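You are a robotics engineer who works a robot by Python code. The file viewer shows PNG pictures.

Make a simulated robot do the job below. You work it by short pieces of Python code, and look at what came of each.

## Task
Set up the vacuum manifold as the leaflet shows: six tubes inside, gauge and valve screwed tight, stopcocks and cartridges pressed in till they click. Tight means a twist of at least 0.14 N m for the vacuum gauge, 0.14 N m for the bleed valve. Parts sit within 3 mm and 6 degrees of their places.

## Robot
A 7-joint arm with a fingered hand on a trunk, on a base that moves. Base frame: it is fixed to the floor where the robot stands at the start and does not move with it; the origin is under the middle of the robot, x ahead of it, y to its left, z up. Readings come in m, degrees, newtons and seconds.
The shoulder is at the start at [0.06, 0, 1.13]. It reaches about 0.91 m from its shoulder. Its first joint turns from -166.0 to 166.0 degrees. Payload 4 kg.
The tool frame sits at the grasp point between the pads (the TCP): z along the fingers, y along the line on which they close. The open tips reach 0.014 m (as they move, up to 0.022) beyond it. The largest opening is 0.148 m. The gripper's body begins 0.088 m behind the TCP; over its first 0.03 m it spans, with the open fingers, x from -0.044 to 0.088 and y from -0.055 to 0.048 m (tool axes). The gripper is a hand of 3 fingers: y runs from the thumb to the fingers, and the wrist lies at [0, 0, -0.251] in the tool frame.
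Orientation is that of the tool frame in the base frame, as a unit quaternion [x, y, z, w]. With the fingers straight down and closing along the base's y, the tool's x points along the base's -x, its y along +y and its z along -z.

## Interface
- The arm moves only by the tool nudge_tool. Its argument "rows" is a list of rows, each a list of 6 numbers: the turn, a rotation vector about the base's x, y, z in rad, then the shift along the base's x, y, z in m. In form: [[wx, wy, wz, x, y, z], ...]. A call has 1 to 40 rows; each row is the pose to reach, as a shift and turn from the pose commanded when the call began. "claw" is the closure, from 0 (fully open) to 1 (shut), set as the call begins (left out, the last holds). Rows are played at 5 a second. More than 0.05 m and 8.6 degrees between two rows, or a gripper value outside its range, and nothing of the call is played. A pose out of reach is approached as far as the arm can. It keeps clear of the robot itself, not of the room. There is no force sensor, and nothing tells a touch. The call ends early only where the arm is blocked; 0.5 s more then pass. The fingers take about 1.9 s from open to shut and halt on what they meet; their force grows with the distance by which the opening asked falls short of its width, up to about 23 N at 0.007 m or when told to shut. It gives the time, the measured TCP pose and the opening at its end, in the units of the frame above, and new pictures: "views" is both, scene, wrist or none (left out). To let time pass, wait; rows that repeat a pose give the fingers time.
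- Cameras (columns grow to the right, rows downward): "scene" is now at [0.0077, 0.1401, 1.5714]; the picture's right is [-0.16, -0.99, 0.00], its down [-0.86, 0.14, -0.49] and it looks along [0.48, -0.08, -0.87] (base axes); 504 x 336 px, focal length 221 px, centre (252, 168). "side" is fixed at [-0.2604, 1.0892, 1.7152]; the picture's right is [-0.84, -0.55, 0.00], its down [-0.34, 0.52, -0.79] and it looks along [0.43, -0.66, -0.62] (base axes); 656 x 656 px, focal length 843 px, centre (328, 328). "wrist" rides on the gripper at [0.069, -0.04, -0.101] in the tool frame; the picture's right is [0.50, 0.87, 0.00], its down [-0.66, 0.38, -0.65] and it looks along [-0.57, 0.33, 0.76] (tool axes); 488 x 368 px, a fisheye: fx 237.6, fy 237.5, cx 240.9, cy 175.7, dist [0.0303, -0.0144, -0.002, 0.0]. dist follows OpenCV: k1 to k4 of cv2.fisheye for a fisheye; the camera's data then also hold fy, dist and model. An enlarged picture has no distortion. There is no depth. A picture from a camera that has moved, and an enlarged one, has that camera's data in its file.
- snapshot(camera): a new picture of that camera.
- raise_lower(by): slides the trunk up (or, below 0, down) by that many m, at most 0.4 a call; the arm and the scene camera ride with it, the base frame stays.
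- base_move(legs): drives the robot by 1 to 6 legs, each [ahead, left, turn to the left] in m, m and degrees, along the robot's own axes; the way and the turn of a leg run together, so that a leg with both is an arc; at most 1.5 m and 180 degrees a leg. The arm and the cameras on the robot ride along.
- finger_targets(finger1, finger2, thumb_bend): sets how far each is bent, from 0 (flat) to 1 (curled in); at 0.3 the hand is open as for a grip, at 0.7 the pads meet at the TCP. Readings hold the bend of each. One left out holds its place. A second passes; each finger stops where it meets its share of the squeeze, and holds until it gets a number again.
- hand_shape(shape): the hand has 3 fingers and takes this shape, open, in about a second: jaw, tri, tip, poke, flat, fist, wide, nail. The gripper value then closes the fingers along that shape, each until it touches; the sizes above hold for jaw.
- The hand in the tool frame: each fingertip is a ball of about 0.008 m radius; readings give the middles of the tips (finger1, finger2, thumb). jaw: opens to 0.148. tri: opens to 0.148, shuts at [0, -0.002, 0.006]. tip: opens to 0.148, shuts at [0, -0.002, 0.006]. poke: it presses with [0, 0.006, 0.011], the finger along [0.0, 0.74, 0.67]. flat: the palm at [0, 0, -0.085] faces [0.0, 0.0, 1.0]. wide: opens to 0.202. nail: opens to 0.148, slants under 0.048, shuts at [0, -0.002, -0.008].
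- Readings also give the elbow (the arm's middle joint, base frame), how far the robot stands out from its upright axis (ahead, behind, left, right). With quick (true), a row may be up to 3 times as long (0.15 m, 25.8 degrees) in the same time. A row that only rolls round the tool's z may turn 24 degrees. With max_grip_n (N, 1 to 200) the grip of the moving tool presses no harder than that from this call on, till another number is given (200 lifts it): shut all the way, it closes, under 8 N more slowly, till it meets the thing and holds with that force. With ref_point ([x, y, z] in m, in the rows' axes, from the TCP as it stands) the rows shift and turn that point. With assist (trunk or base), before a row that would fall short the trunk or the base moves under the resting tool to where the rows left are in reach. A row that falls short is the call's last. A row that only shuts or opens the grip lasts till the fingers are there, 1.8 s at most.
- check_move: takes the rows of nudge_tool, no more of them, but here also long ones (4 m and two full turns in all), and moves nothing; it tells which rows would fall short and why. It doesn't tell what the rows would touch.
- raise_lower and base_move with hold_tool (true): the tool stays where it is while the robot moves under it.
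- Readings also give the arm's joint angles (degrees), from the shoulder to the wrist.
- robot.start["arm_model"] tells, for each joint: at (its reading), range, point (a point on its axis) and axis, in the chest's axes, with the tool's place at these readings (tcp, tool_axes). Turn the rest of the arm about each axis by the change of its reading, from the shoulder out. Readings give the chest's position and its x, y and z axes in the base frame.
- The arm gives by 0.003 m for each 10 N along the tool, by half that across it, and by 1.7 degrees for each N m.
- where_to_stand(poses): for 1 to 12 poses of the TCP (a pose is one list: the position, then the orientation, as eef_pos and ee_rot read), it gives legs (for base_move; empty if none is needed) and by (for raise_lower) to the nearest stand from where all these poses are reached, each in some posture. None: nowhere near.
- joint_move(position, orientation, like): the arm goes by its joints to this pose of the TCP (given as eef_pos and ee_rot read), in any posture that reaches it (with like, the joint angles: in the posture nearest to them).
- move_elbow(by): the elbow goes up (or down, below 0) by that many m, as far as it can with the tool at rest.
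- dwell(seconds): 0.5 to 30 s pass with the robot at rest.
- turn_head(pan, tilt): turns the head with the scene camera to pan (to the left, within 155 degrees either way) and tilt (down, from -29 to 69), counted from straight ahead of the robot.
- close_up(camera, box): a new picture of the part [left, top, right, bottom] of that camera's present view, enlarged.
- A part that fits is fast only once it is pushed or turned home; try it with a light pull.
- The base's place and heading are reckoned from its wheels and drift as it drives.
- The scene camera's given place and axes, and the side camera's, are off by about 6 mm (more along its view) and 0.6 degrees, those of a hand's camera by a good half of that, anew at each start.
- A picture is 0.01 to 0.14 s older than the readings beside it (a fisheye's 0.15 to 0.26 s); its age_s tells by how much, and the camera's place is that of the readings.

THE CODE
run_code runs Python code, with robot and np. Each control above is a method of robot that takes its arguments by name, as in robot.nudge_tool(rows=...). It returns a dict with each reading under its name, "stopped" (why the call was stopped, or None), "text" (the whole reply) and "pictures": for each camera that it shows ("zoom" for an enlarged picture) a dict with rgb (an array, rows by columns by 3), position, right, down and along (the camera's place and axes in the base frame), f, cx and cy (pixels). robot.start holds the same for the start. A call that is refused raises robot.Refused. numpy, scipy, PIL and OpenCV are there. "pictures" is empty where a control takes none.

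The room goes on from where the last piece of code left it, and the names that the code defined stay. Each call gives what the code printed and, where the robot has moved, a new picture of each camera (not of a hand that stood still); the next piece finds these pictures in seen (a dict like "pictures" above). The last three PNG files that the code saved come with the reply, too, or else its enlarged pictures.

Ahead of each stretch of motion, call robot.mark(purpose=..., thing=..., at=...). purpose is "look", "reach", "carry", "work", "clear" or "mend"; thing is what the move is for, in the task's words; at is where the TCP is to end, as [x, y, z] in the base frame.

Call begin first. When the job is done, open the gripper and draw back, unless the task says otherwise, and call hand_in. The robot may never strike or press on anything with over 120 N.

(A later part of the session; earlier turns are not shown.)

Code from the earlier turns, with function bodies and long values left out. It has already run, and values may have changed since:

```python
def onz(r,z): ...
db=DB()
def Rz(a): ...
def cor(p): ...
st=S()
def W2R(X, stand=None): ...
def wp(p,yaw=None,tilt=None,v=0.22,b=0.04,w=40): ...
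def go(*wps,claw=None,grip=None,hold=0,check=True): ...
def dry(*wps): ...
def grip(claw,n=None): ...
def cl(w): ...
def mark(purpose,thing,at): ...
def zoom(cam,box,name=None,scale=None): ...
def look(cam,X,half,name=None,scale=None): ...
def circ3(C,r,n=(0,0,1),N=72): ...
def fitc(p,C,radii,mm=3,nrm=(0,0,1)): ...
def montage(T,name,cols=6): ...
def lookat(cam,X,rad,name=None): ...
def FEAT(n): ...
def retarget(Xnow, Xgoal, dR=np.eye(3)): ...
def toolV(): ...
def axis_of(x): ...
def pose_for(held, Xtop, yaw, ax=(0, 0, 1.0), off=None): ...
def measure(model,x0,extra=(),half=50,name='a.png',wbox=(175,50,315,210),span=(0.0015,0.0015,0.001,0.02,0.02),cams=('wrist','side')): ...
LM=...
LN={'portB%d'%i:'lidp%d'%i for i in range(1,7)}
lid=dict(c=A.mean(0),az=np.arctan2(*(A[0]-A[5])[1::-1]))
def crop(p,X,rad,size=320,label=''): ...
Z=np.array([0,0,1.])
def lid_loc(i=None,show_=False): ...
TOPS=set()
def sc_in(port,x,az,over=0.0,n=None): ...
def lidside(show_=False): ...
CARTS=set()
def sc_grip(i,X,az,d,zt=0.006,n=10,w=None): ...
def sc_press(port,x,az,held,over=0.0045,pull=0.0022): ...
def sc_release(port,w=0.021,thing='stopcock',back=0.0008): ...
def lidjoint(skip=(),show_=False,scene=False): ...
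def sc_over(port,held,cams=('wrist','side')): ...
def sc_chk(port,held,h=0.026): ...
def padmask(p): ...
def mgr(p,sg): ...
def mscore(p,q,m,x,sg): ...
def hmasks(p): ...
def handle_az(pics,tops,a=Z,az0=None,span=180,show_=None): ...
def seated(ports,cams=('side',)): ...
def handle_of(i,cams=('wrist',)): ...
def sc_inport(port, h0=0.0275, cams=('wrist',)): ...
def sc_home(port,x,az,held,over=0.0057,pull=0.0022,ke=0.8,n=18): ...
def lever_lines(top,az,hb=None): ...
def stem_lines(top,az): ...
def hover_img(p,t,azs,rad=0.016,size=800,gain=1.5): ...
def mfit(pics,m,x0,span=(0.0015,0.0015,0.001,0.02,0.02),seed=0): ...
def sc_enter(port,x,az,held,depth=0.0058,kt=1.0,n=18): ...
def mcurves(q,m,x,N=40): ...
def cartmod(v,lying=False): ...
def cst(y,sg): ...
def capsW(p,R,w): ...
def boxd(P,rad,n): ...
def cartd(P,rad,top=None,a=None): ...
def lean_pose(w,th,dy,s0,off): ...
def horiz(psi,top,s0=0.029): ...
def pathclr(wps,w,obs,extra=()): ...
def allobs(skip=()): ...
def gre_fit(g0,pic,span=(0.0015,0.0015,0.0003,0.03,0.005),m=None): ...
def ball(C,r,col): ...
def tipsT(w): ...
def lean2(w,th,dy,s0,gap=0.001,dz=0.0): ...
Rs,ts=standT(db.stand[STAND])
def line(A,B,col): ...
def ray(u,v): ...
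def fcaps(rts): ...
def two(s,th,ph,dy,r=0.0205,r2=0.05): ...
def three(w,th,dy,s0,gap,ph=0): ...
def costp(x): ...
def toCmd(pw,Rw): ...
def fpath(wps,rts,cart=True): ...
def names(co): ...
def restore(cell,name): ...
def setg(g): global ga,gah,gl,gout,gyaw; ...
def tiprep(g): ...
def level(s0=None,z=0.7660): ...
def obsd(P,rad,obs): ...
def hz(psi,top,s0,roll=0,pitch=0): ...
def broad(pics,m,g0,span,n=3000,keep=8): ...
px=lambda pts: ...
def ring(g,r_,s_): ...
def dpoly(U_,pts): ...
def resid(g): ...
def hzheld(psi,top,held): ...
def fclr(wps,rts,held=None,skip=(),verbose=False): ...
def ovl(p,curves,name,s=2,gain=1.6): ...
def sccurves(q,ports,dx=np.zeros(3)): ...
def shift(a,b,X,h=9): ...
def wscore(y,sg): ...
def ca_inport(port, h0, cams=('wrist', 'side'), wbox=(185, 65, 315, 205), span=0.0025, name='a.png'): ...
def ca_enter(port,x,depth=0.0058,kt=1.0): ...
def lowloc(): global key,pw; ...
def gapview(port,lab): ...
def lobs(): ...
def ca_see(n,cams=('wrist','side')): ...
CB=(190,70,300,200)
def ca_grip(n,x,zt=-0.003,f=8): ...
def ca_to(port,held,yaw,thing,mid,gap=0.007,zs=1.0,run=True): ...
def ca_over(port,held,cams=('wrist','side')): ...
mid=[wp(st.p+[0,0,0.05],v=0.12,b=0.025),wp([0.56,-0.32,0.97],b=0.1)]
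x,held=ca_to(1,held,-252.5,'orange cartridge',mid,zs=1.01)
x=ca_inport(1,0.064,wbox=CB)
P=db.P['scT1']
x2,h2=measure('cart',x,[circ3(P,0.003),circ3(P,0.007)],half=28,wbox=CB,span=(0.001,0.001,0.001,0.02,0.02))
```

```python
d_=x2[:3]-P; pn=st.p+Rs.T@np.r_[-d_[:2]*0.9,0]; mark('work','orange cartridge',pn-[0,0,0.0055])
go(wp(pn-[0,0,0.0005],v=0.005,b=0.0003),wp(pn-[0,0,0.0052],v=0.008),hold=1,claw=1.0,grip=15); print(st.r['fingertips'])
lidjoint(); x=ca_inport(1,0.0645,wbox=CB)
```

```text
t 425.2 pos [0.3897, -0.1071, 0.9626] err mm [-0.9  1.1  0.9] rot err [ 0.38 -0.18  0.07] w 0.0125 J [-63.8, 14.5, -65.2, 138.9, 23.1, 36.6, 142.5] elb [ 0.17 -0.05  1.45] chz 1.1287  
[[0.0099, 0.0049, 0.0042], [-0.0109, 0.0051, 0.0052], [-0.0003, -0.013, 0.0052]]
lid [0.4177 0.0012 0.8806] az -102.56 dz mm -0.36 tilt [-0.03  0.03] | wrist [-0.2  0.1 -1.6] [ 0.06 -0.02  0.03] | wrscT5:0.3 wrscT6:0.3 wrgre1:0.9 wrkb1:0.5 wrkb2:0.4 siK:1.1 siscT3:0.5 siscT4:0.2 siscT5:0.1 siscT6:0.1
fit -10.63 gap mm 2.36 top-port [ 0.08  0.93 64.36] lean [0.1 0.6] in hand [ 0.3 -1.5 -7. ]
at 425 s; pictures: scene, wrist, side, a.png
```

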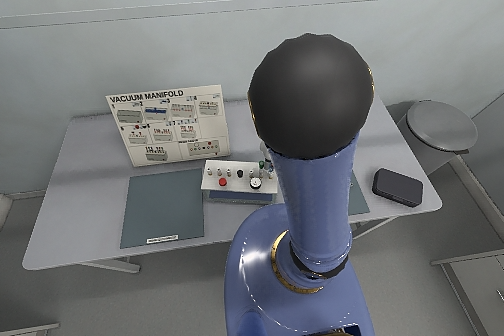

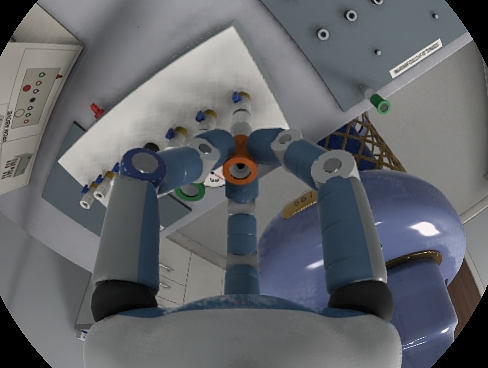

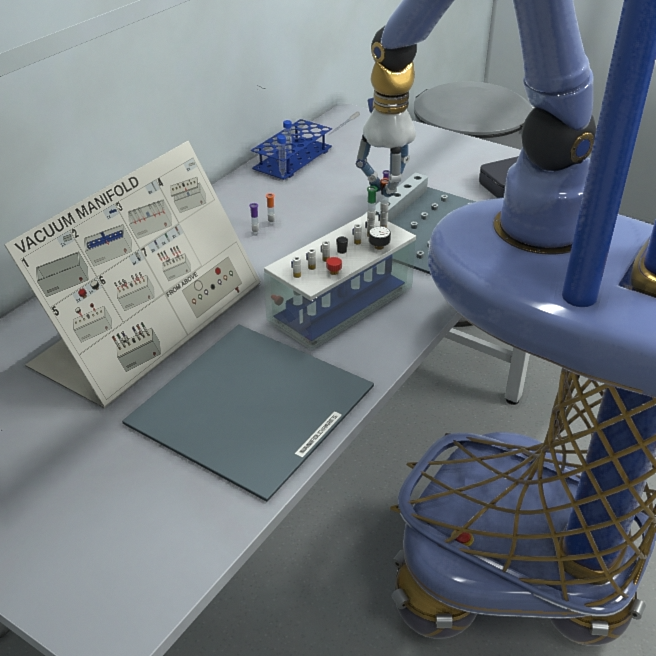

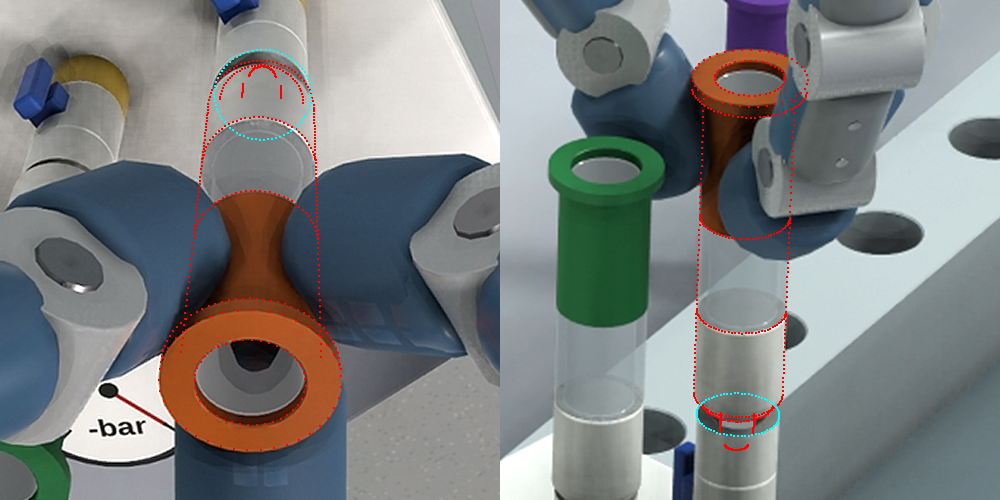

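```python
def gapv(port,lab):
    P=db.P['scT%d'%port]; return [crop(look('side',P,16),P+[0,0,0.002],0.016,480,lab)]
def ca_press(port,x,thing,over=0.0057,n=18):
    P=db.P['scT%d'%port]; d=x[:3]-P; short=d[2]-0.0616; pn=st.p+Rs.T@np.r_[-d[:2]*0.7,-short]; mark('work',thing,pn)
    go(wp(pn+[0,0,short*0.7],v=0.008,b=0.0003),wp(pn-[0,0,over],v=0.009),hold=1,claw=1.0,grip=n); st.T=gapv(port,'pressed'); print('give',((np.array(st.r['eef_pos'])-st.p)*1000).round(1))
    lidjoint(); return ca_inport(port,0.0622,wbox=CB)
def ca_pull(port,up):
    go(wp(st.p+[0,0,up],v=0.012),hold=2,claw=1.0,grip=1.5); st.T+=gapv(port,'pulled'); lidjoint(); x=ca_inport(port,0.0622,wbox=CB); montage(st.T,'s.png',2); return x
x=ca_press(1,x,'orange cartridge'); montage(st.T,'s.png',2)
```

```text
t 426.5 pos [0.3908, -0.1086, 0.959] err mm [0.3 0.2 5.8] rot err [ 0.27 -0.52  0.16] w 0.0138 J [-62.2, 15.2, -63.8, 139.1, 24.7, 35.8, 140.8] elb [ 0.18 -0.05  1.45] chz 1.1299  
give [0.3 0.2 5.8]
lid [0.4175 0.0016 0.8809] az -102.54 dz mm -0.07 tilt [-0.    0.03] | wrist [-0.2 -0.6  0.7] [ 0.02 -0.04  0.03] | wrscT5:0.1 wrscT6:0.1 wrgre1:0.6 wrkb1:0.4 wrkb2:0.3 siK:1.0 siscT3:0.6 siscT4:0.1 siscT5:0.2 siscT6:0.3
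fit -10.97 gap mm -0.32 top-port [ 1.35 -0.53 61.66] lean [ 1.1 -0.6] in hand [ 0.7 -2.4 -9.7]
at 427 s; pictures: scene, wrist, side, a.png, s.png
```

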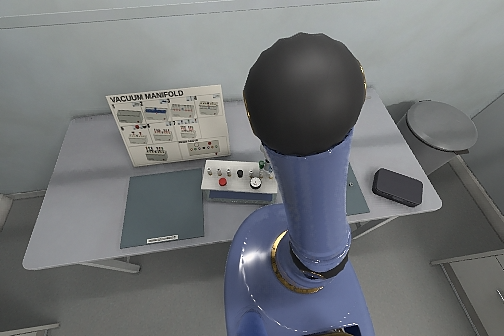

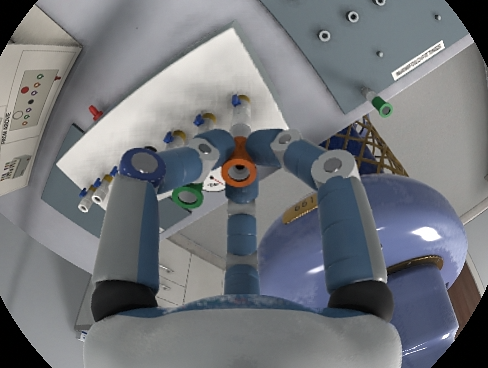

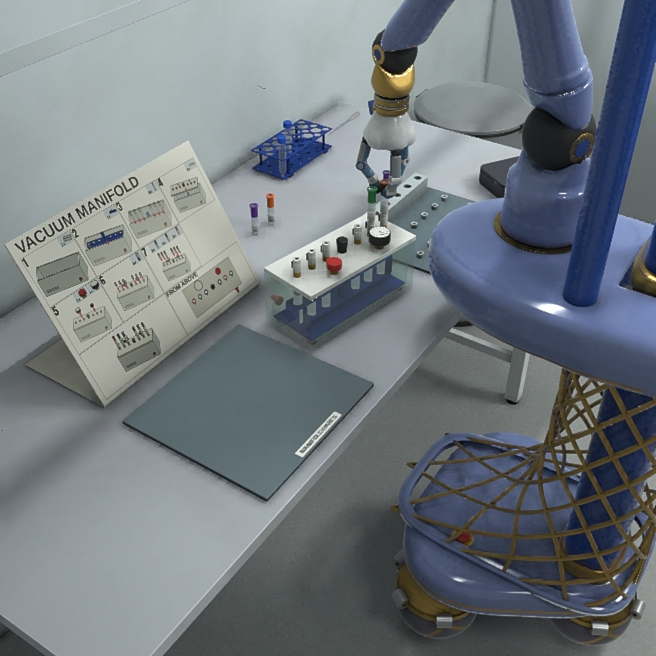

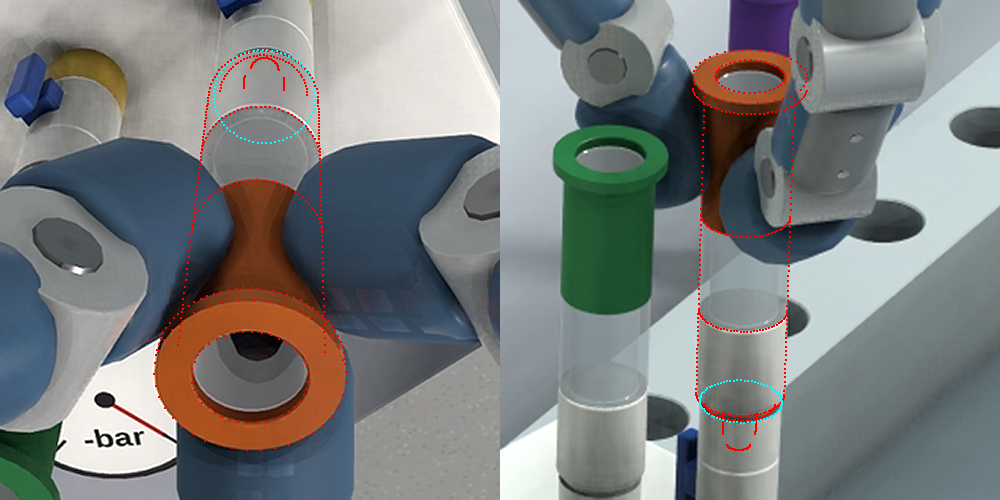

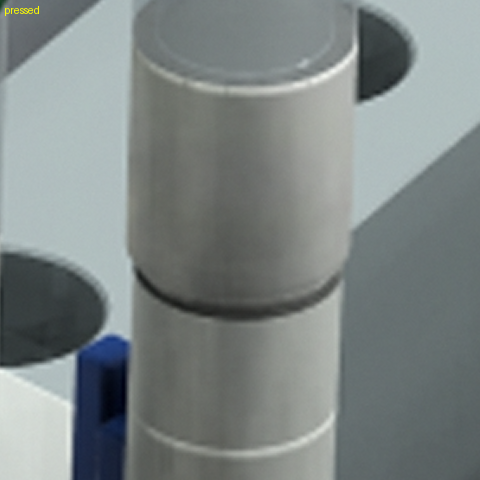

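```python
x=ca_pull(1,0.0088)
```

```text
t 428.0 pos [0.3893, -0.1082, 0.9614] err mm [-1.2  0.6 -0.6] rot err [ 0.38 -0.18  0.07] w 0.013 J [-63.4, 14.6, -64.9, 139.0, 23.4, 36.5, 142.1] elb [ 0.17 -0.05  1.45] chz 1.1301  
lid [0.4176 0.0014 0.8808] az -102.54 dz mm -0.20 tilt [-0.01  0.03] | wrist [ 0.1  0.1 -0.2] [ 0.03  0.02 -0.01] | wrscT5:0.2 wrscT6:0.3 wrgre1:0.3 wrkb1:0.1 wrkb2:0.4 siK:1.1 siscT3:0.6 siscT4:0.2 siscT5:0.1 siscT6:0.1
fit -11.63 gap mm -0.27 top-port [-0.27 -0.44 61.73] lean [-0.3 -0.3] in hand [ 0.6 -1.8 -7.1]
at 428 s; pictures: scene, wrist, side, a.png, s.png
```

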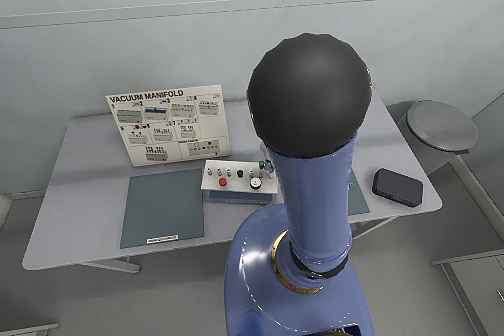

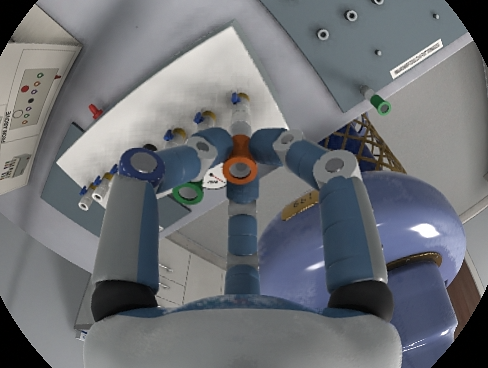

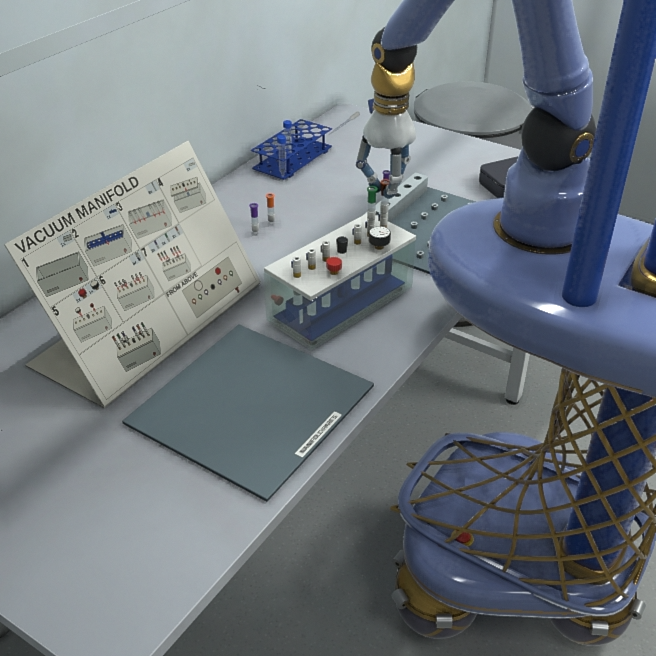

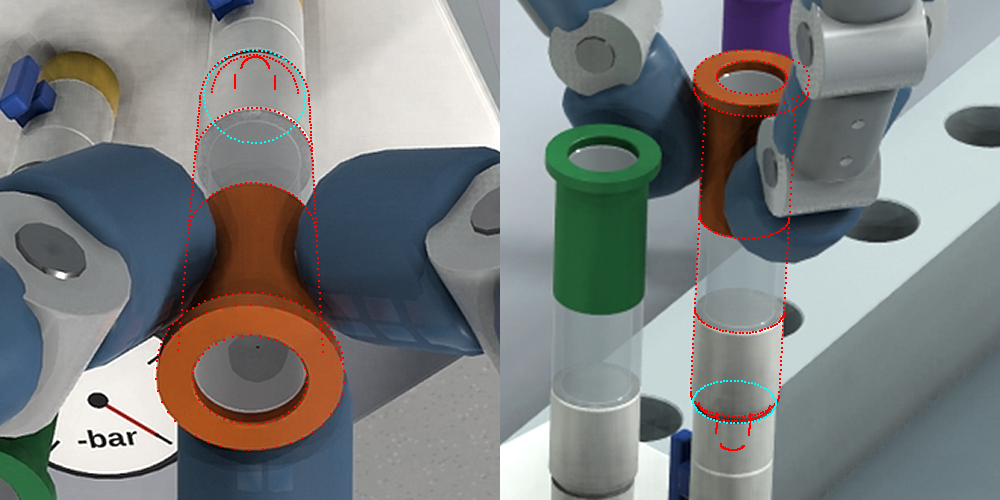

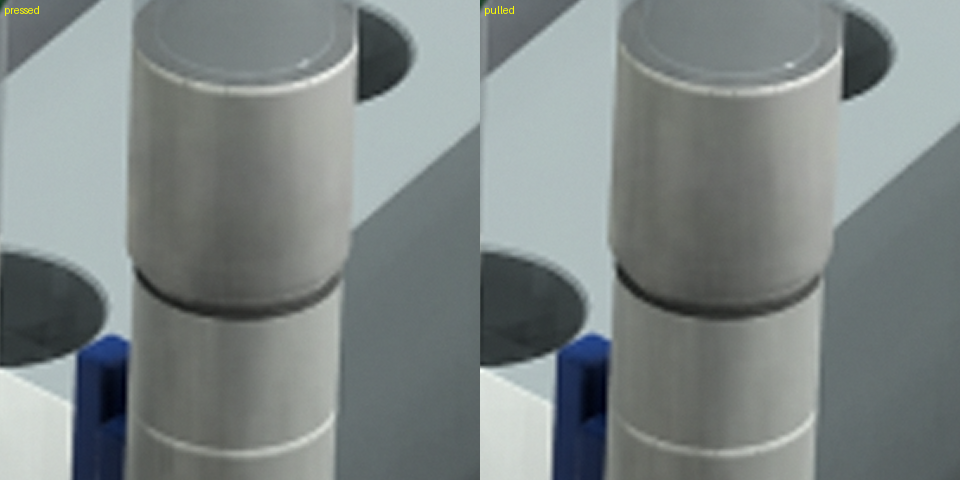

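```python
x=ca_pull(1,0.0028); P=db.P['scT1']; assert x[2]-P[2]<0.0623
def ca_next(port,thing,n,thing2,yaw,mid,w=0.030):
    CARTS.add(port); mark('clear',thing,st.p+[0,0,0.04]); go(wp(st.p-[0,0,0.0008],v=0.01),claw=cl(w),grip=200)
    if st.r['width']<w-0.004: grip(cl(w))
    X=W2R(db.P[n]); W_=[wp(st.p+[0,0,0.045],v=0.1,b=0.012),*mid,wp(X+[0,0,0.075],yaw,[0,0,0],b=0.03),wp(X+[0,0,0.026],v=0.1)]
    fclr(W_,[w/2+0.008]*3); mark('reach',thing2,X-[0,0,0.003]); go(*W_,hold=2); return ca_see(n)
x=ca_next(1,'orange cartridge','pur2','purple cartridge',-205,[wp([0.46,-0.22,1.0],-235,[0,0,0],b=0.08)])
```

```text
t 429.1 pos [0.3899, -0.1079, 0.9642] err mm [-0.6  0.9 -0.6] rot err [ 0.38 -0.18  0.07] w 0.0124 J [-64.2, 14.1, -65.7, 138.9, 22.5, 36.8, 142.9] elb [ 0.17 -0.05  1.45] chz 1.1301  
lid [0.4175 0.0015 0.8809] az -102.54 dz mm -0.13 tilt [-0.02  0.02] | wrist [ 0.2 -0.7  0.2] [ 0.03 -0.03  0.03] | wrscT5:0.0 wrscT6:0.1 wrgre1:0.7 wrkb1:0.3 wrkb2:0.4 siK:1.0 siscT3:0.6 siscT4:0.2 siscT5:0.1 siscT6:0.1
fit -11.67 gap mm -0.12 top-port [ 0.4   0.15 61.88] lean [ 0.3 -0. ] in hand [ 0.6 -2.1 -5.2]
t 430.3 pos [0.39, -0.1078, 0.9641] err mm [-0.5  1.   0.1] rot err [ 0.38 -0.18  0.07] w 0.0306 J [-64.2, 14.2, -65.6, 138.9, 22.6, 36.8, 142.8] elb [ 0.17 -0.05  1.45] chz 1.1301  
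[('c1', 3.1, [(0.39), (-0.109), (0.969)]), ('c2', 10.7, [(0.39), (-0.109), (0.969)]), ('pur2', 17.8, [(0.541), (-0.39), (0.845)]), ('block', 41.8, [(0.541), (-0.39), (0.845)]), ('p1', 49.6, [(0.39), (-0.109), (0.969)])]
t 433.6 pos [0.5408, -0.3886, 0.845] err mm [-0.6  1.3  0.3] rot err [-0.04  0.36 -0.29] w 0.0315 J [8.2, 54.8, -32.9, 90.6, 37.5, 46.3, 58.1] elb [ 0.39 -0.19  1.3 ] chz 1.1301  
locate [-0.34 -0.3   0.44] [ 0.01  0.02 -0.03] blk5:0.1 blk4:0.1 blk2:0.2 ka4:0.3 ka6:0.3 blk1:0.1 kb4:0.1 kb6:0.2 kb3:0.5 ka1:1.0 rejected []
fit -8.81 top [ 0.5457 -0.3861  0.8189] tilt [-0.26  0.07] dz wrist -0.5 others -8.81/0.0 -8.81/0.0 -8.81/0.0 -8.81/0.0
in hand [ 0.9  0.9 25.7] [-0.5  0.2]
moved [-0.1 -0.1  0.1]
at 434 s; pictures: scene, wrist, side, s.png, a.png
```

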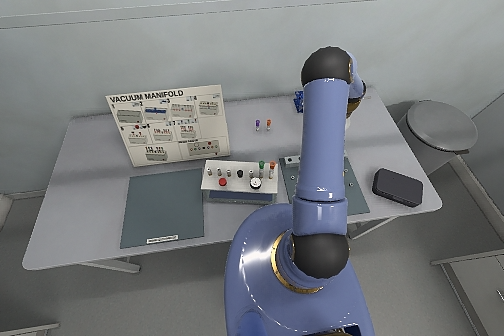

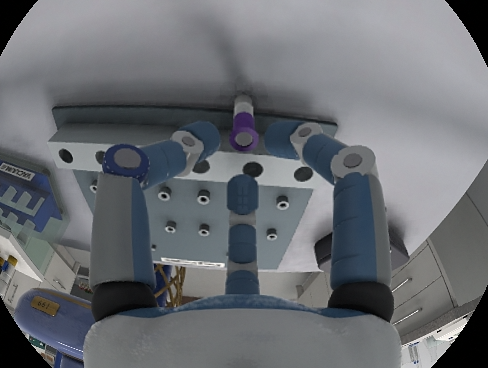

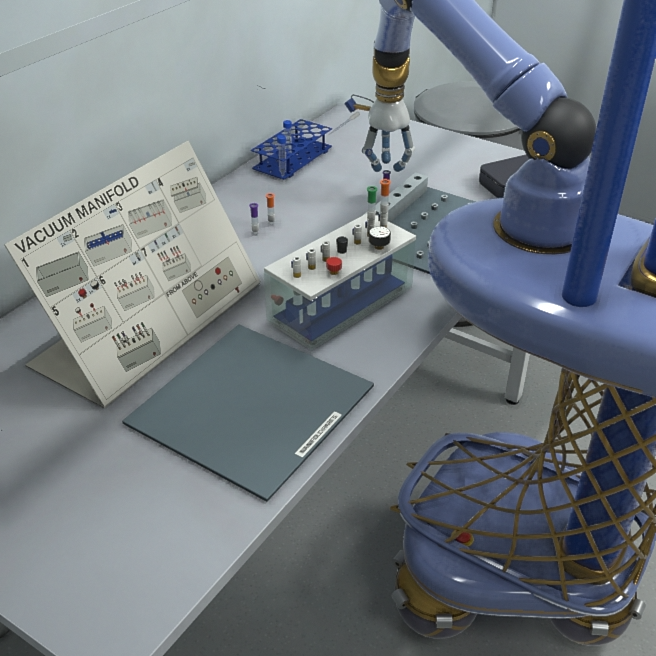

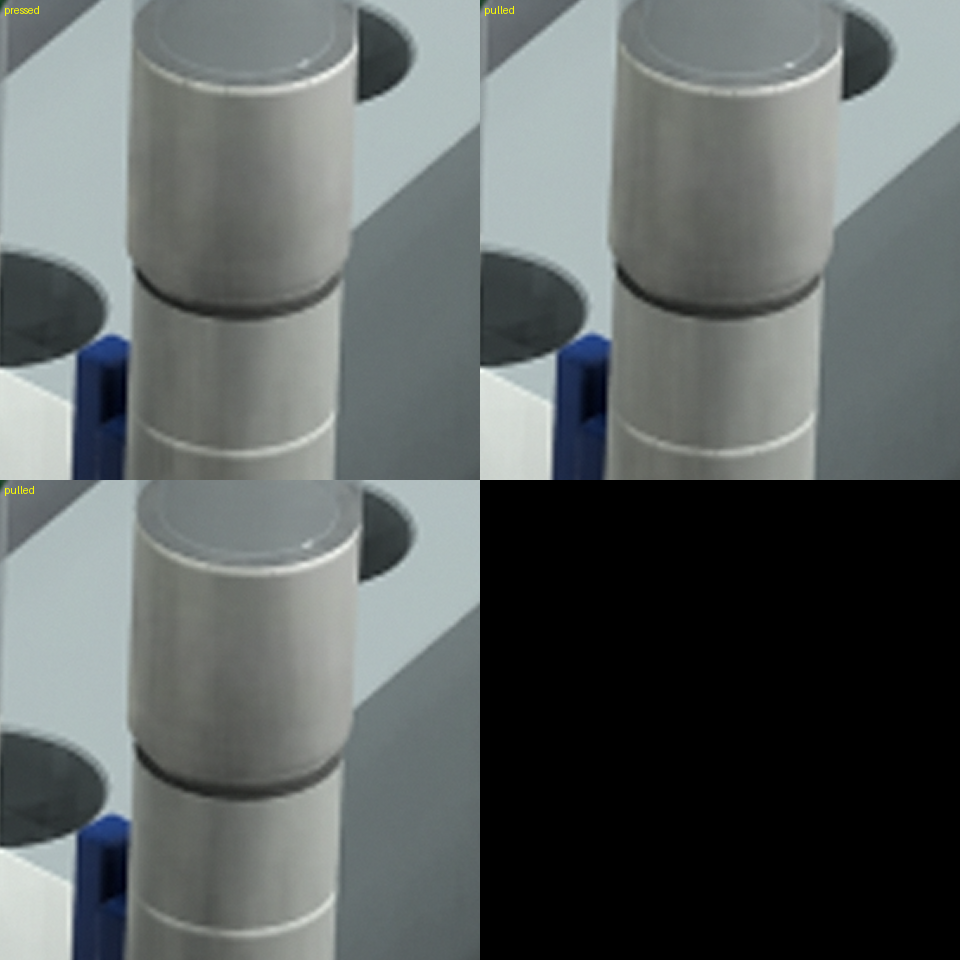

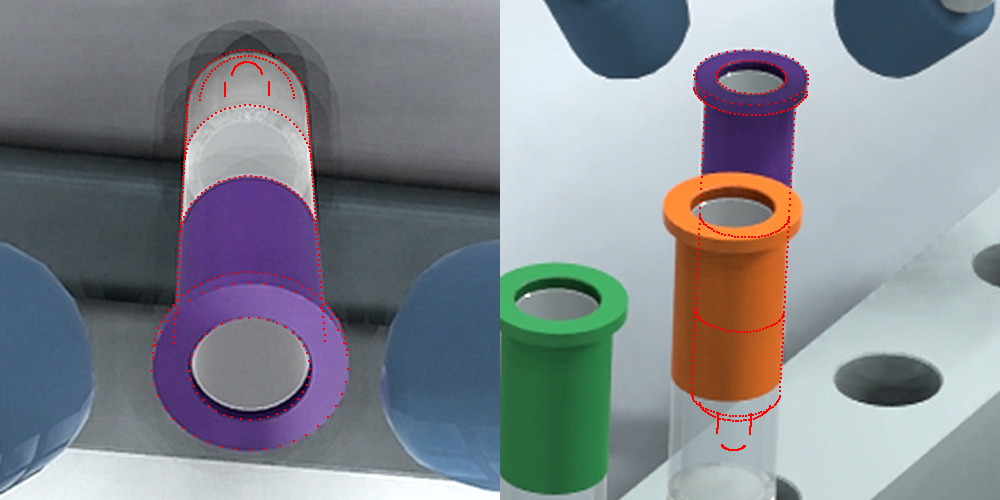

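```python
print(FEAT('ora1'),FEAT('oraT1') if True else '')
def addtop(port,col):
    n=col+'T%d'%port; LM['ct%d'%port]=LM['sct%d'%port]+[0,0,0.0617]; LN[n]='ct%d'%port; db.P[n]=lid['c']+lid['R']@LM['ct%d'%port]; TOPS.add(n)
x,held=ca_grip('pur2',x)
mid=[wp(st.p+[0,0,0.06],v=0.12,b=0.025),wp([0.52,-0.10,1.0],b=0.1)]
ca_to(3,held,-192.5,'purple cartridge',mid,zs=1.01,run=False)
```

```text
[0.0097, 0.0056] [0.0097, 0.0056]
to [  0.2  -1.2 -28.7]
t 434.8 pos [0.5411, -0.391, 0.8156] err mm [-0.6  0.1 -0.4] rot err [-0.04  0.36 -0.29] w 0.0315 J [9.7, 58.1, -31.1, 89.3, 38.9, 44.0, 57.1] elb [ 0.39 -0.2   1.28] chz 1.1301  
t 436.1 pos [0.5411, -0.3911, 0.8158] err mm [-0.6  0.  -0.2] rot err [-0.04  0.36 -0.29] w 0.0131 J [9.7, 58.1, -31.1, 89.4, 38.9, 44.0, 57.1] elb [ 0.39 -0.2   1.28] chz 1.1301  
[[0.012, 0.0073, 0.0051], [-0.0107, 0.006, 0.0046], [-0.0006, -0.0137, 0.0049]]
locate [ 0.96  0.97 -0.15] [0.11 0.   0.02] blk4:0.5 blk6:0.6 ka4:0.3 blk2:0.2 ka6:0.3 blk1:0.1 kb4:0.5 kb6:0.6 ka1:0.4 rejected []
fit -6.30 top [ 0.548  -0.387   0.8201] tilt [-1.76 -0.63] dz wrist -0.2 others -6.30/0.0 -6.29/0.1 -6.29/0.0 -6.29/0.1
in hand [ 1.6 -1.4 -3.4] [-1.6  1.5]
[('mat', 0.4, [(0.542), (-0.391), (0.821)]), ('table', 6.3, [(0.542), (-0.391), (0.821)]), ('c2', 9.7, [(0.406), (-0.041), (0.981)]), ('h3', 14.5, [(0.406), (-0.041), (0.981)]), ('block', 22.6, [(0.542), (-0.391), (0.821)])]
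15 every row is in reach
fingertips at the last pose, as now bent (base frame): [[0.416, -0.05, 0.975], [0.393, -0.044, 0.976], [0.409, -0.027, 0.975]]
at 436 s; pictures: scene, wrist, side, a.png
```

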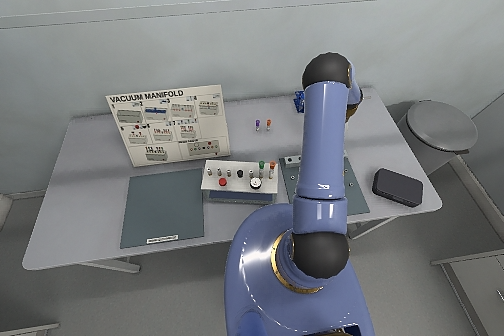

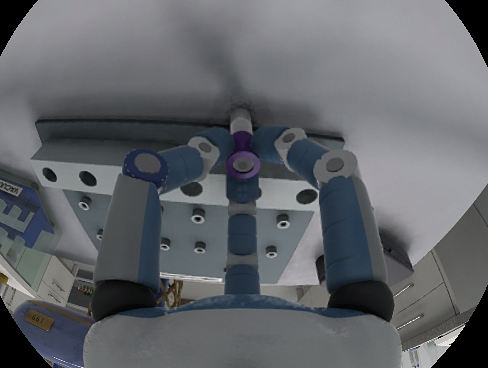

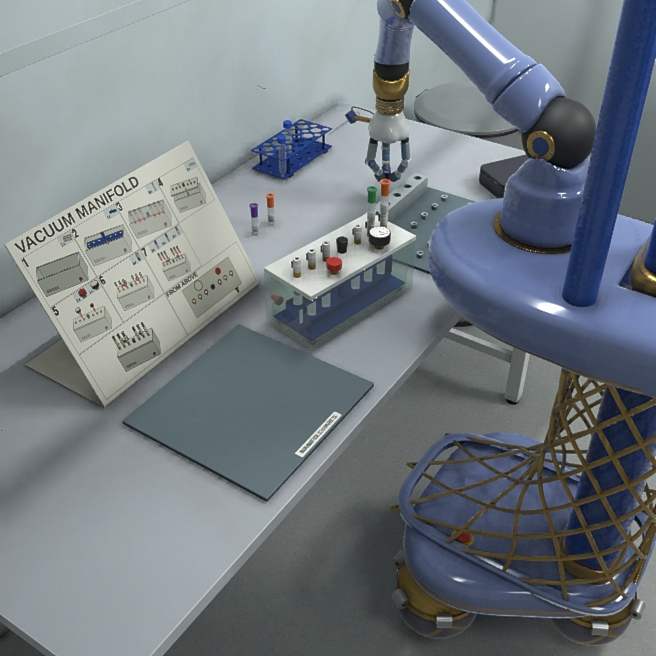

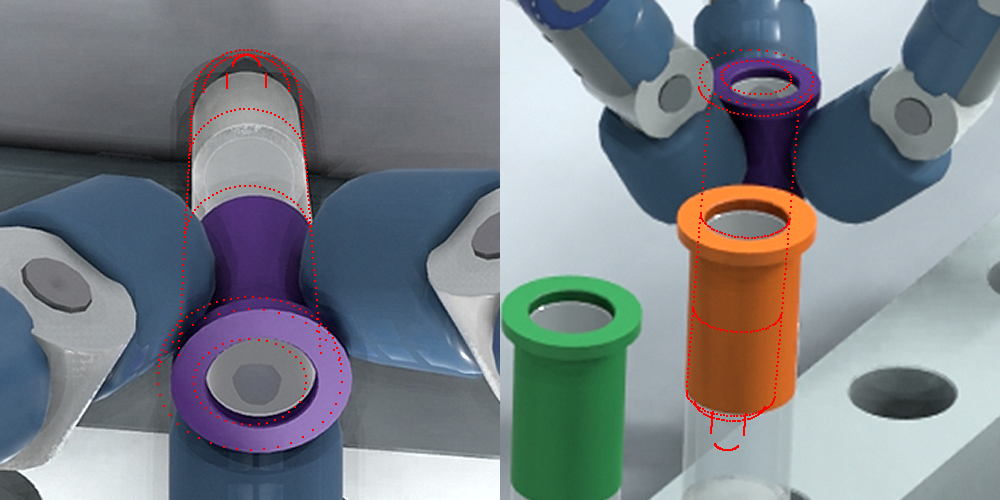

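```python
addtop(1,'ora'); addtop(2,'gre')
x,held=measure('cart',np.r_[db.P['pur2'],0,0],wbox=CB,span=(0.001,0.001,0.0005,0.025,0.025),cams=('wrist',))
```

```text
fit -4.11 top [ 0.5472 -0.3881  0.8187] tilt [ 0.81 -1.53] dz wrist -0.2 others -4.11/0.1 -4.11/0.1 -4.10/0.1 -4.10/0.4
in hand [ 1.3 -0.  -2. ] [1.2 1.2]
at 436 s; pictures: a.png
```

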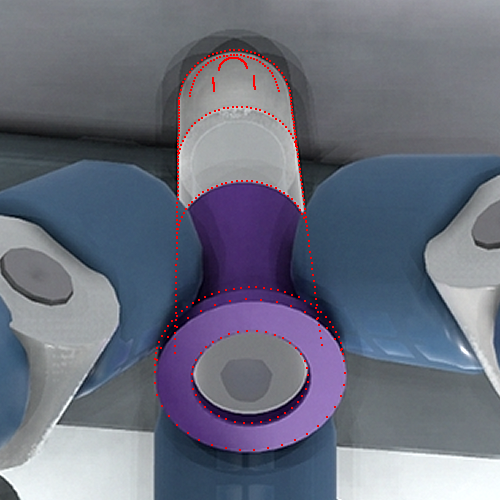

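```python
x,held=ca_to(3,held,-192.5,'purple cartridge',mid,zs=1.012,gap=0.008)
```

```text
[('mat', -1.3, [(0.542), (-0.391), (0.821)]), ('table', 4.8, [(0.542), (-0.391), (0.821)]), ('c2', 12.2, [(0.407), (-0.04), (0.983)]), ('h3', 15.4, [(0.407), (-0.04), (0.983)]), ('block', 22.3, [(0.542), (-0.391), (0.821)])]
t 439.7 pos [0.4045, -0.039, 0.9845] err mm [-2.3  0.9  1.6] rot err [ 0.02  0.32 -0.13] w 0.013 J [-61.4, 10.7, -47.3, 132.5, 9.8, 40.5, 109.3] elb [ 0.17 -0.06  1.46] chz 1.13  
lid [0.4174 0.0017 0.8811] az -102.51 dz mm 0.07 tilt [0.   0.08] | wrist [ 0.3 -0.3  1.6] [-0.05  0.1  -0.03] | wrK:0.8 wrscT4:1.5 wrscT5:1.7 wrscT6:1.2 wrblk1:0.4 wrka1:0.6 wrkb1:0.4 wrblk2:0.4 wrka2:0.3 wrkb2:0.4 wrblk3:0.1 wrkb3:0.1 wrblk4:0.2 siK:1.1 sioraT1:0.7 siscT4:0.2 siscT5:0.2 siscT6:0.2
fit -8.47 top [ 0.4073 -0.0368  0.9866] tilt [ 0.61 -0.24] dz wrist -0.1 others -8.47/0.0 -8.47/0.0 -8.47/0.1 -8.46/0.1
in hand [ 1.9  0.2 -3.6] [1.5 1.5]
tip-bore [-2.18  0.8   9.48]
at 440 s; pictures: scene, wrist, side, a.png
```

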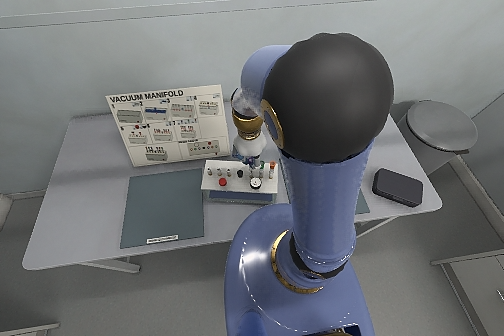

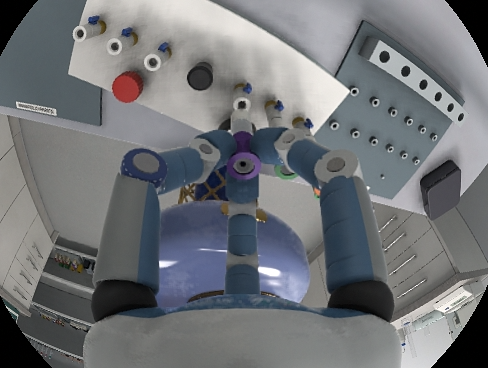

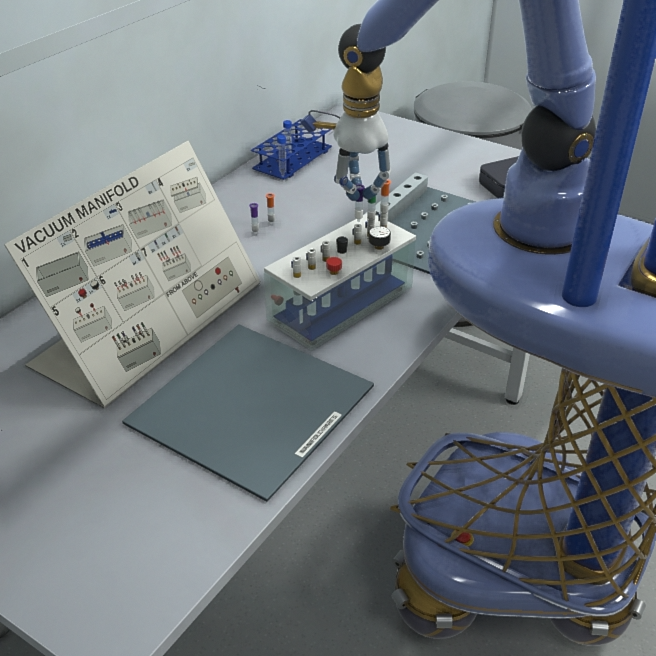

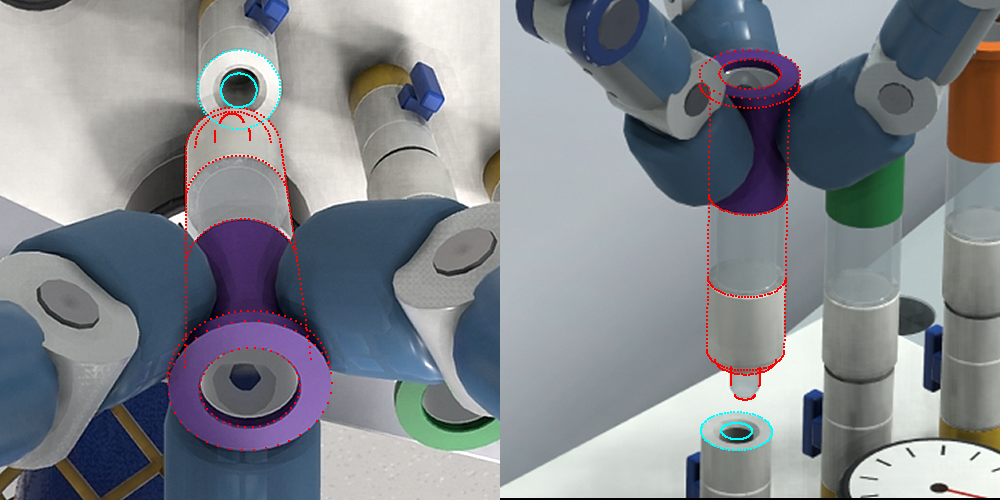

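```python
P=db.P['scT3']; pw3=lookat('wrist',P-[0,0,0.012],0.03); ps3=look('side',P-[0,0,0.012],14)
montage([crop(pw3,P-[0,0,0.012],0.022,600),crop(ps3,P-[0,0,0.012],0.022,600)],'s.png',2)
for pics_ in ([pw3],[ps3],[pw3,ps3]):
    az3=handle_az(pics_,[P]*len(pics_),np.array([0,0,1.]),np.degrees(lid['az'])+90,20,'m.png'); print(az3-np.degrees(lid['az'])-90)
```

```text
handle az -18.8 each [-18.8]
-6.25
handle az -18.8 each [-18.8]
-6.25
handle az -18.8 each [-18.8 -18.8]
-6.25
at 440 s; pictures: s.png, m.png
```

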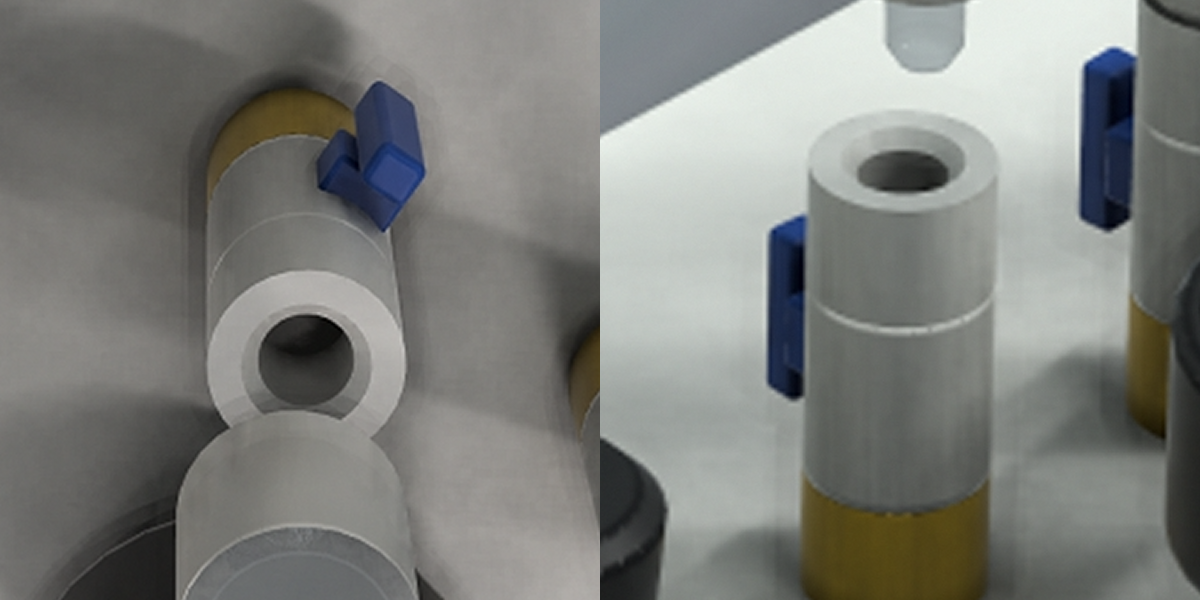

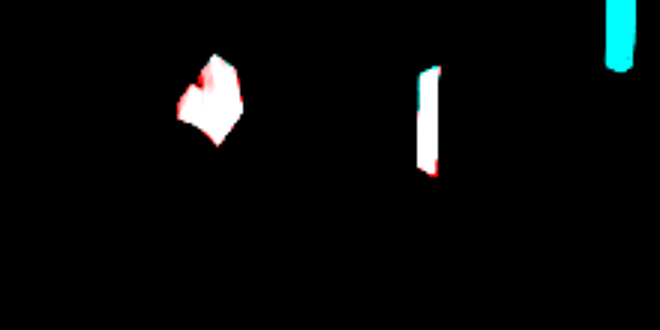

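```python
for i in range(1,7):
    P=db.P['scT%d'%i]; out=[]
    for cam in ('wrist','side','scene'):
        try:
            p_=lookat(cam,P-[0,0,0.012],0.03) if cam!='side' else look('side',P-[0,0,0.012],14)
            if p_ is None: continue
            t_=P
            if i>=3:
                uv,sc=fitc(p_,P,FEAT('sc1'),1.0)
                if sc>1.6: t_=onz(ray(cor(p_),*uv),P[2])
            import io,contextlib
            with contextlib.redirect_stdout(io.StringIO()): a3=handle_az([p_],[t_],Z,np.degrees(lid['az'])+90,14); a4=handle_az([p_],[P],Z,np.degrees(lid['az'])+90,14)
            out.append('%s %.1f/%.1f %s'%(cam,a3-np.degrees(lid['az'])-90,a4-np.degrees(lid['az'])-90,((t_-P)[:2]*1000).round(2)))
        except Exception as e: out.append(cam+' '+str(e)[:30])
    print(i,out)
look('side',np.array([0.62,0.2,0.85]),130,'s.png',1.6)
```

```text
1 ['wrist -2.0/-2.0 [0. 0.]', 'side -2.2/-2.2 [0. 0.]', 'scene -20.0/-20.0 [0. 0.]']
2 ['wrist 1.5/1.5 [0. 0.]', 'side 1.5/1.5 [0. 0.]', 'scene -18.5/-18.5 [0. 0.]']
3 ['wrist -6.5/-6.5 [0. 0.]', 'side -5.8/-6.2 [-0.08 -0.06]', 'scene -11.2/-11.2 [0. 0.]']
4 ['wrist 0.5/-0.8 [ 0.12 -0.33]', 'side -2.0/-2.0 [-0.06 -0.  ]', 'scene -2.5/-2.5 [0. 0.]']
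5 ['wrist 1.2/1.2 [0. 0.]', 'side -0.8/-0.8 [0.   0.05]', 'scene 2.5/2.5 [0. 0.]']
6 ['wrist 0.8/0.8 [0. 0.]', 'side -0.2/0.0 [0.   0.01]', 'scene 6.0/6.0 [0. 0.]']
at 440 s; pictures: s.png
```

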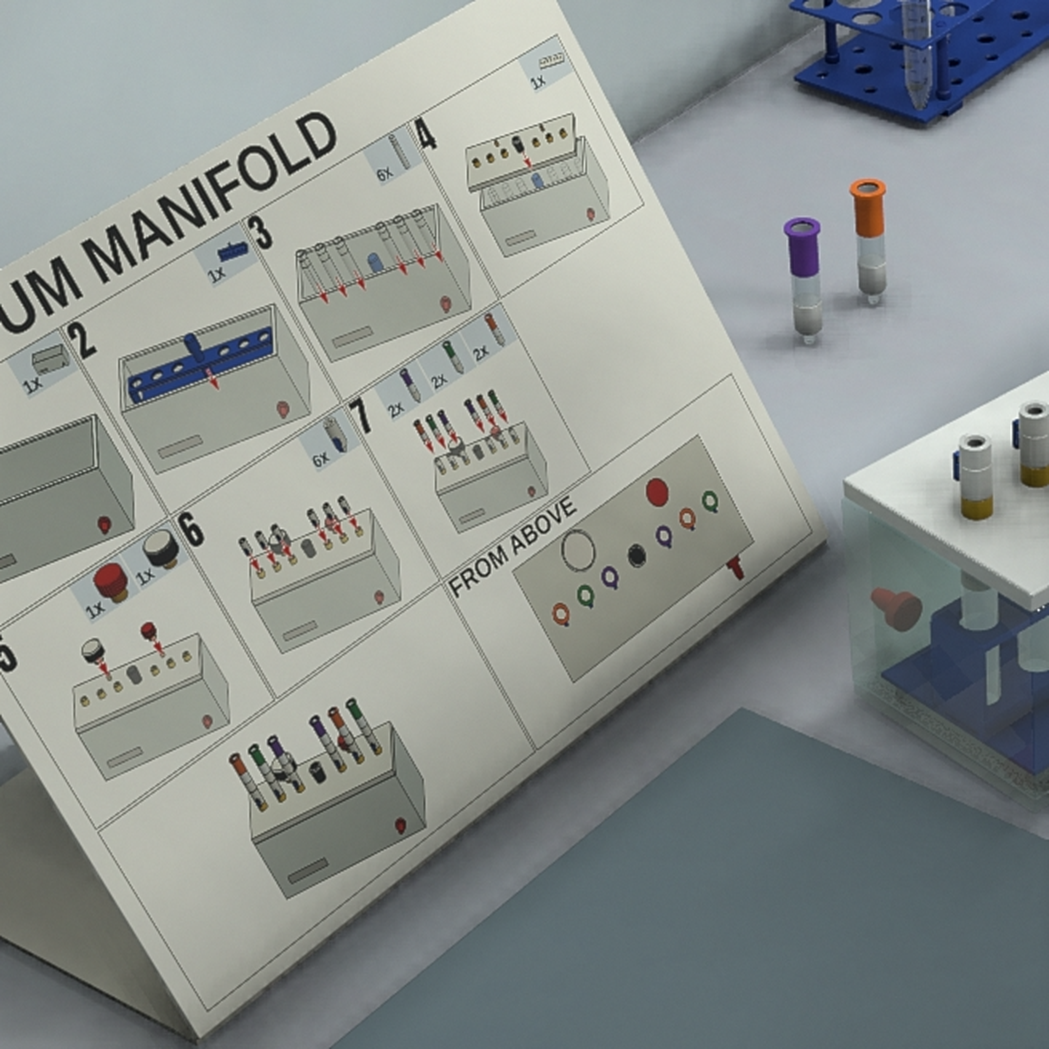

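```python
ca_enter(3,x,depth=0.0062); TOPS.discard('scT3'); lidjoint(); P=db.P['scT3']; o,Rt=toolV()
x,h2=measure('cart',np.r_[o+Rt@held['top'],0,0],[circ3(P,0.003),circ3(P,0.007)],half=28,wbox=CB,span=(0.001,0.001,0.0012,0.015,0.015)); print('tip-bore',((x[:3]-axis_of(x)*0.07-P)*1000).round(2))
```

```text
corr [ 1.4 -0.5 -8. ] -0.0 [-0.2 -0.6  0. ]
t 441.4 pos [0.4068, -0.0385, 0.9688] err mm [-1.5  1.9  1.6] rot err [ 0.06  0.03 -0.24] w 0.0133 J [-60.0, 12.9, -46.1, 133.6, 12.3, 36.9, 107.1] elb [ 0.17 -0.05  1.45] chz 1.13  
lid [0.4174 0.0017 0.8809] az -102.58 dz mm -0.06 tilt [ 0.02 -0.17] | wrist [ 0.8  0.  -0.1] [-0.   -0.05 -0.05] | wrK:0.3 wrgreT2:1.0 wrscT4:0.7 wrscT5:0.2 wrscT6:0.3 wrblk1:0.5 wrka1:0.4 wrkb1:0.5 wrblk2:0.3 wrka2:0.3 wrkb2:0.2 wrblk3:0.1 wrkb3:0.2 wrblk4:0.2 siK:0.5 siscT4:0.5 siscT5:0.3 siscT6:0.3
fit -8.73 top [ 0.4101 -0.0374  0.9736] tilt [0.99 0.13] dz wrist 0.1 others -8.73/0.0 -8.73/0.0 -8.72/0.1 -8.72/0.1
in hand [ 2.   0.1 -4.3] [2.7 0.9]
tip-bore [ 0.18 -0.25 -3.32]
at 441 s; pictures: scene, wrist, side, a.png
```

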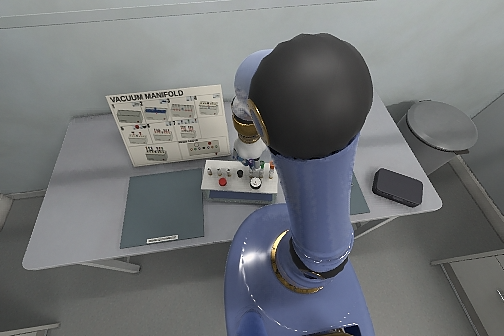

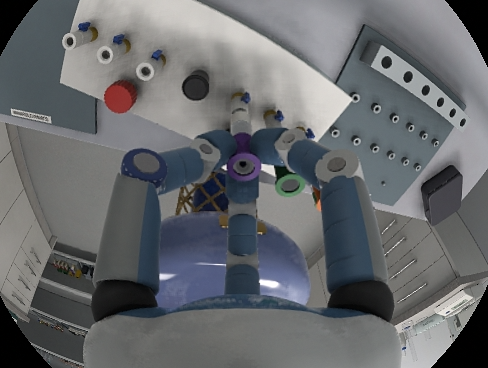

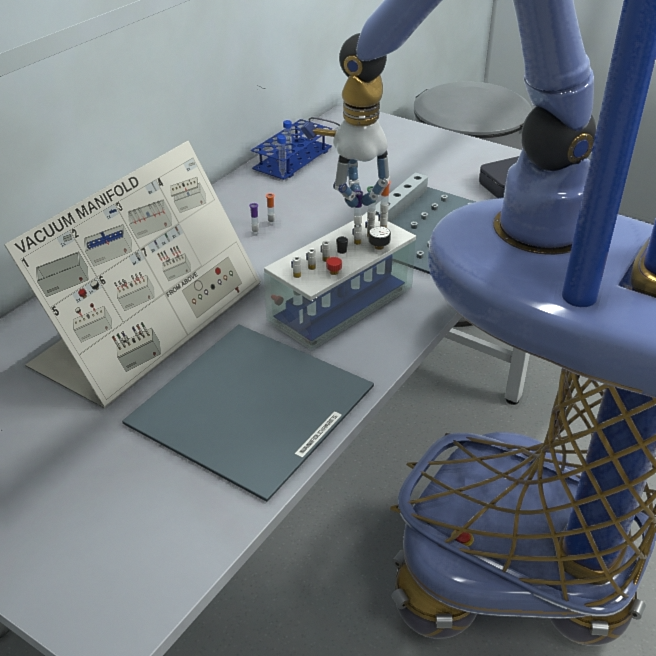

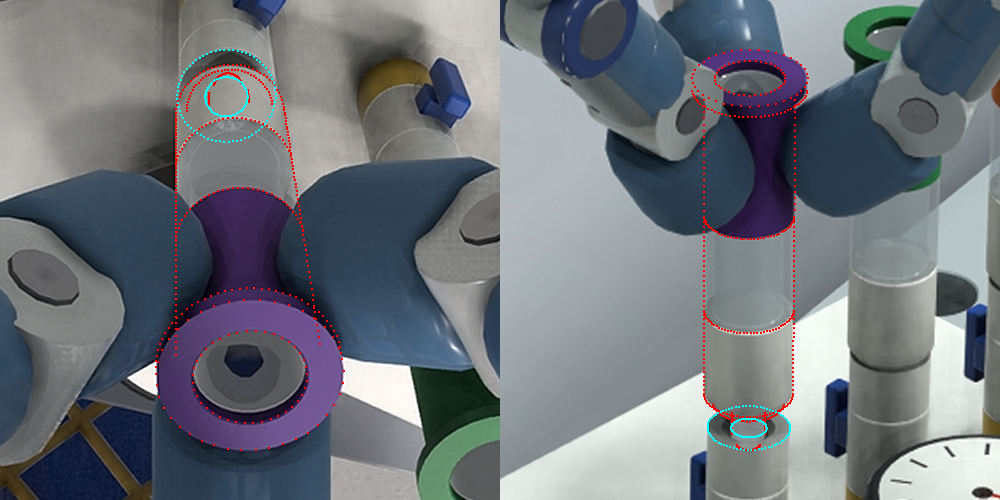

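```python
def herr(i):
    P=db.P['scT%d'%i]; pics_=[lookat('wrist',P-[0,0,0.012],0.03),look('side',P-[0,0,0.012],14)]; a=handle_az(pics_,[P,P],Z,np.degrees(lid['az'])+90,14); print('handle err %.1f'%(a-np.degrees(lid['az'])-90))
d_=x[:3]-P; short=d_[2]-0.0616; pn=st.p+Rs.T@np.r_[-d_[:2]*0.8,-short]; mark('work','purple cartridge',pn)
# turn about the cartridge's own upright axis
dR=Rz(np.radians(7)); Pq=P+[0,0,0.055]; p2,y2,t2=retarget(Pq,Pq,dR); dp=p2-st.p
go(wp(pn+[0,0,short*0.85],v=0.007,b=0.0003),wp(pn-[0,0,0.0068],v=0.01,b=0.0003),wp(pn-[0,0,0.0068]+dp,y2,t2,v=0.01,w=12),hold=1,claw=1.0,grip=18); st.T=gapv(3,'pressed'); print('give',((np.array(st.r['eef_pos'])-st.p)*1000).round(1))
lidjoint(); x=ca_inport(3,0.0622,wbox=CB); herr(3); montage(st.T,'s.png',2)
```

```text
t 443.8 pos [0.4067, -0.0397, 0.9605] err mm [-0.3  0.8  5.2] rot err [ 0.06 -0.22  0.01] w 0.0145 J [-57.1, 13.8, -43.1, 134.3, 13.3, 35.0, 99.0] elb [ 0.18 -0.05  1.45] chz 1.1298  
give [-0.3  0.8  5.2]
lid [0.4173 0.0021 0.8812] az -102.50 dz mm 0.17 tilt [ 0.07 -0.04] | wrist [-0.  -0.2 -0.3] [-0.27 -0.13  0.46] | wrK:0.6 wrgreT2:1.6 wrscT4:0.5 wrscT5:0.4 wrscT6:0.6 wrblk1:1.7 wrka1:1.8 wrgre1:2.0 wrblk2:1.7 wrka2:0.5 wrblk3:0.5 wrkb3:0.7 wrblk4:1.9 siK:0.4 sigreT2:2.4 siscT4:0.8 siscT5:0.4 siscT6:0.1
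fit -8.07 gap mm -0.60 top-port [ 0.73 -0.77 61.39] lean [ 0.5 -0.6] in hand [ 2.   1.2 -7.1]
handle az -18.5 each [-19.5 -18.3]
handle err -6.0
at 444 s; pictures: scene, wrist, side, a.png, s.png
```

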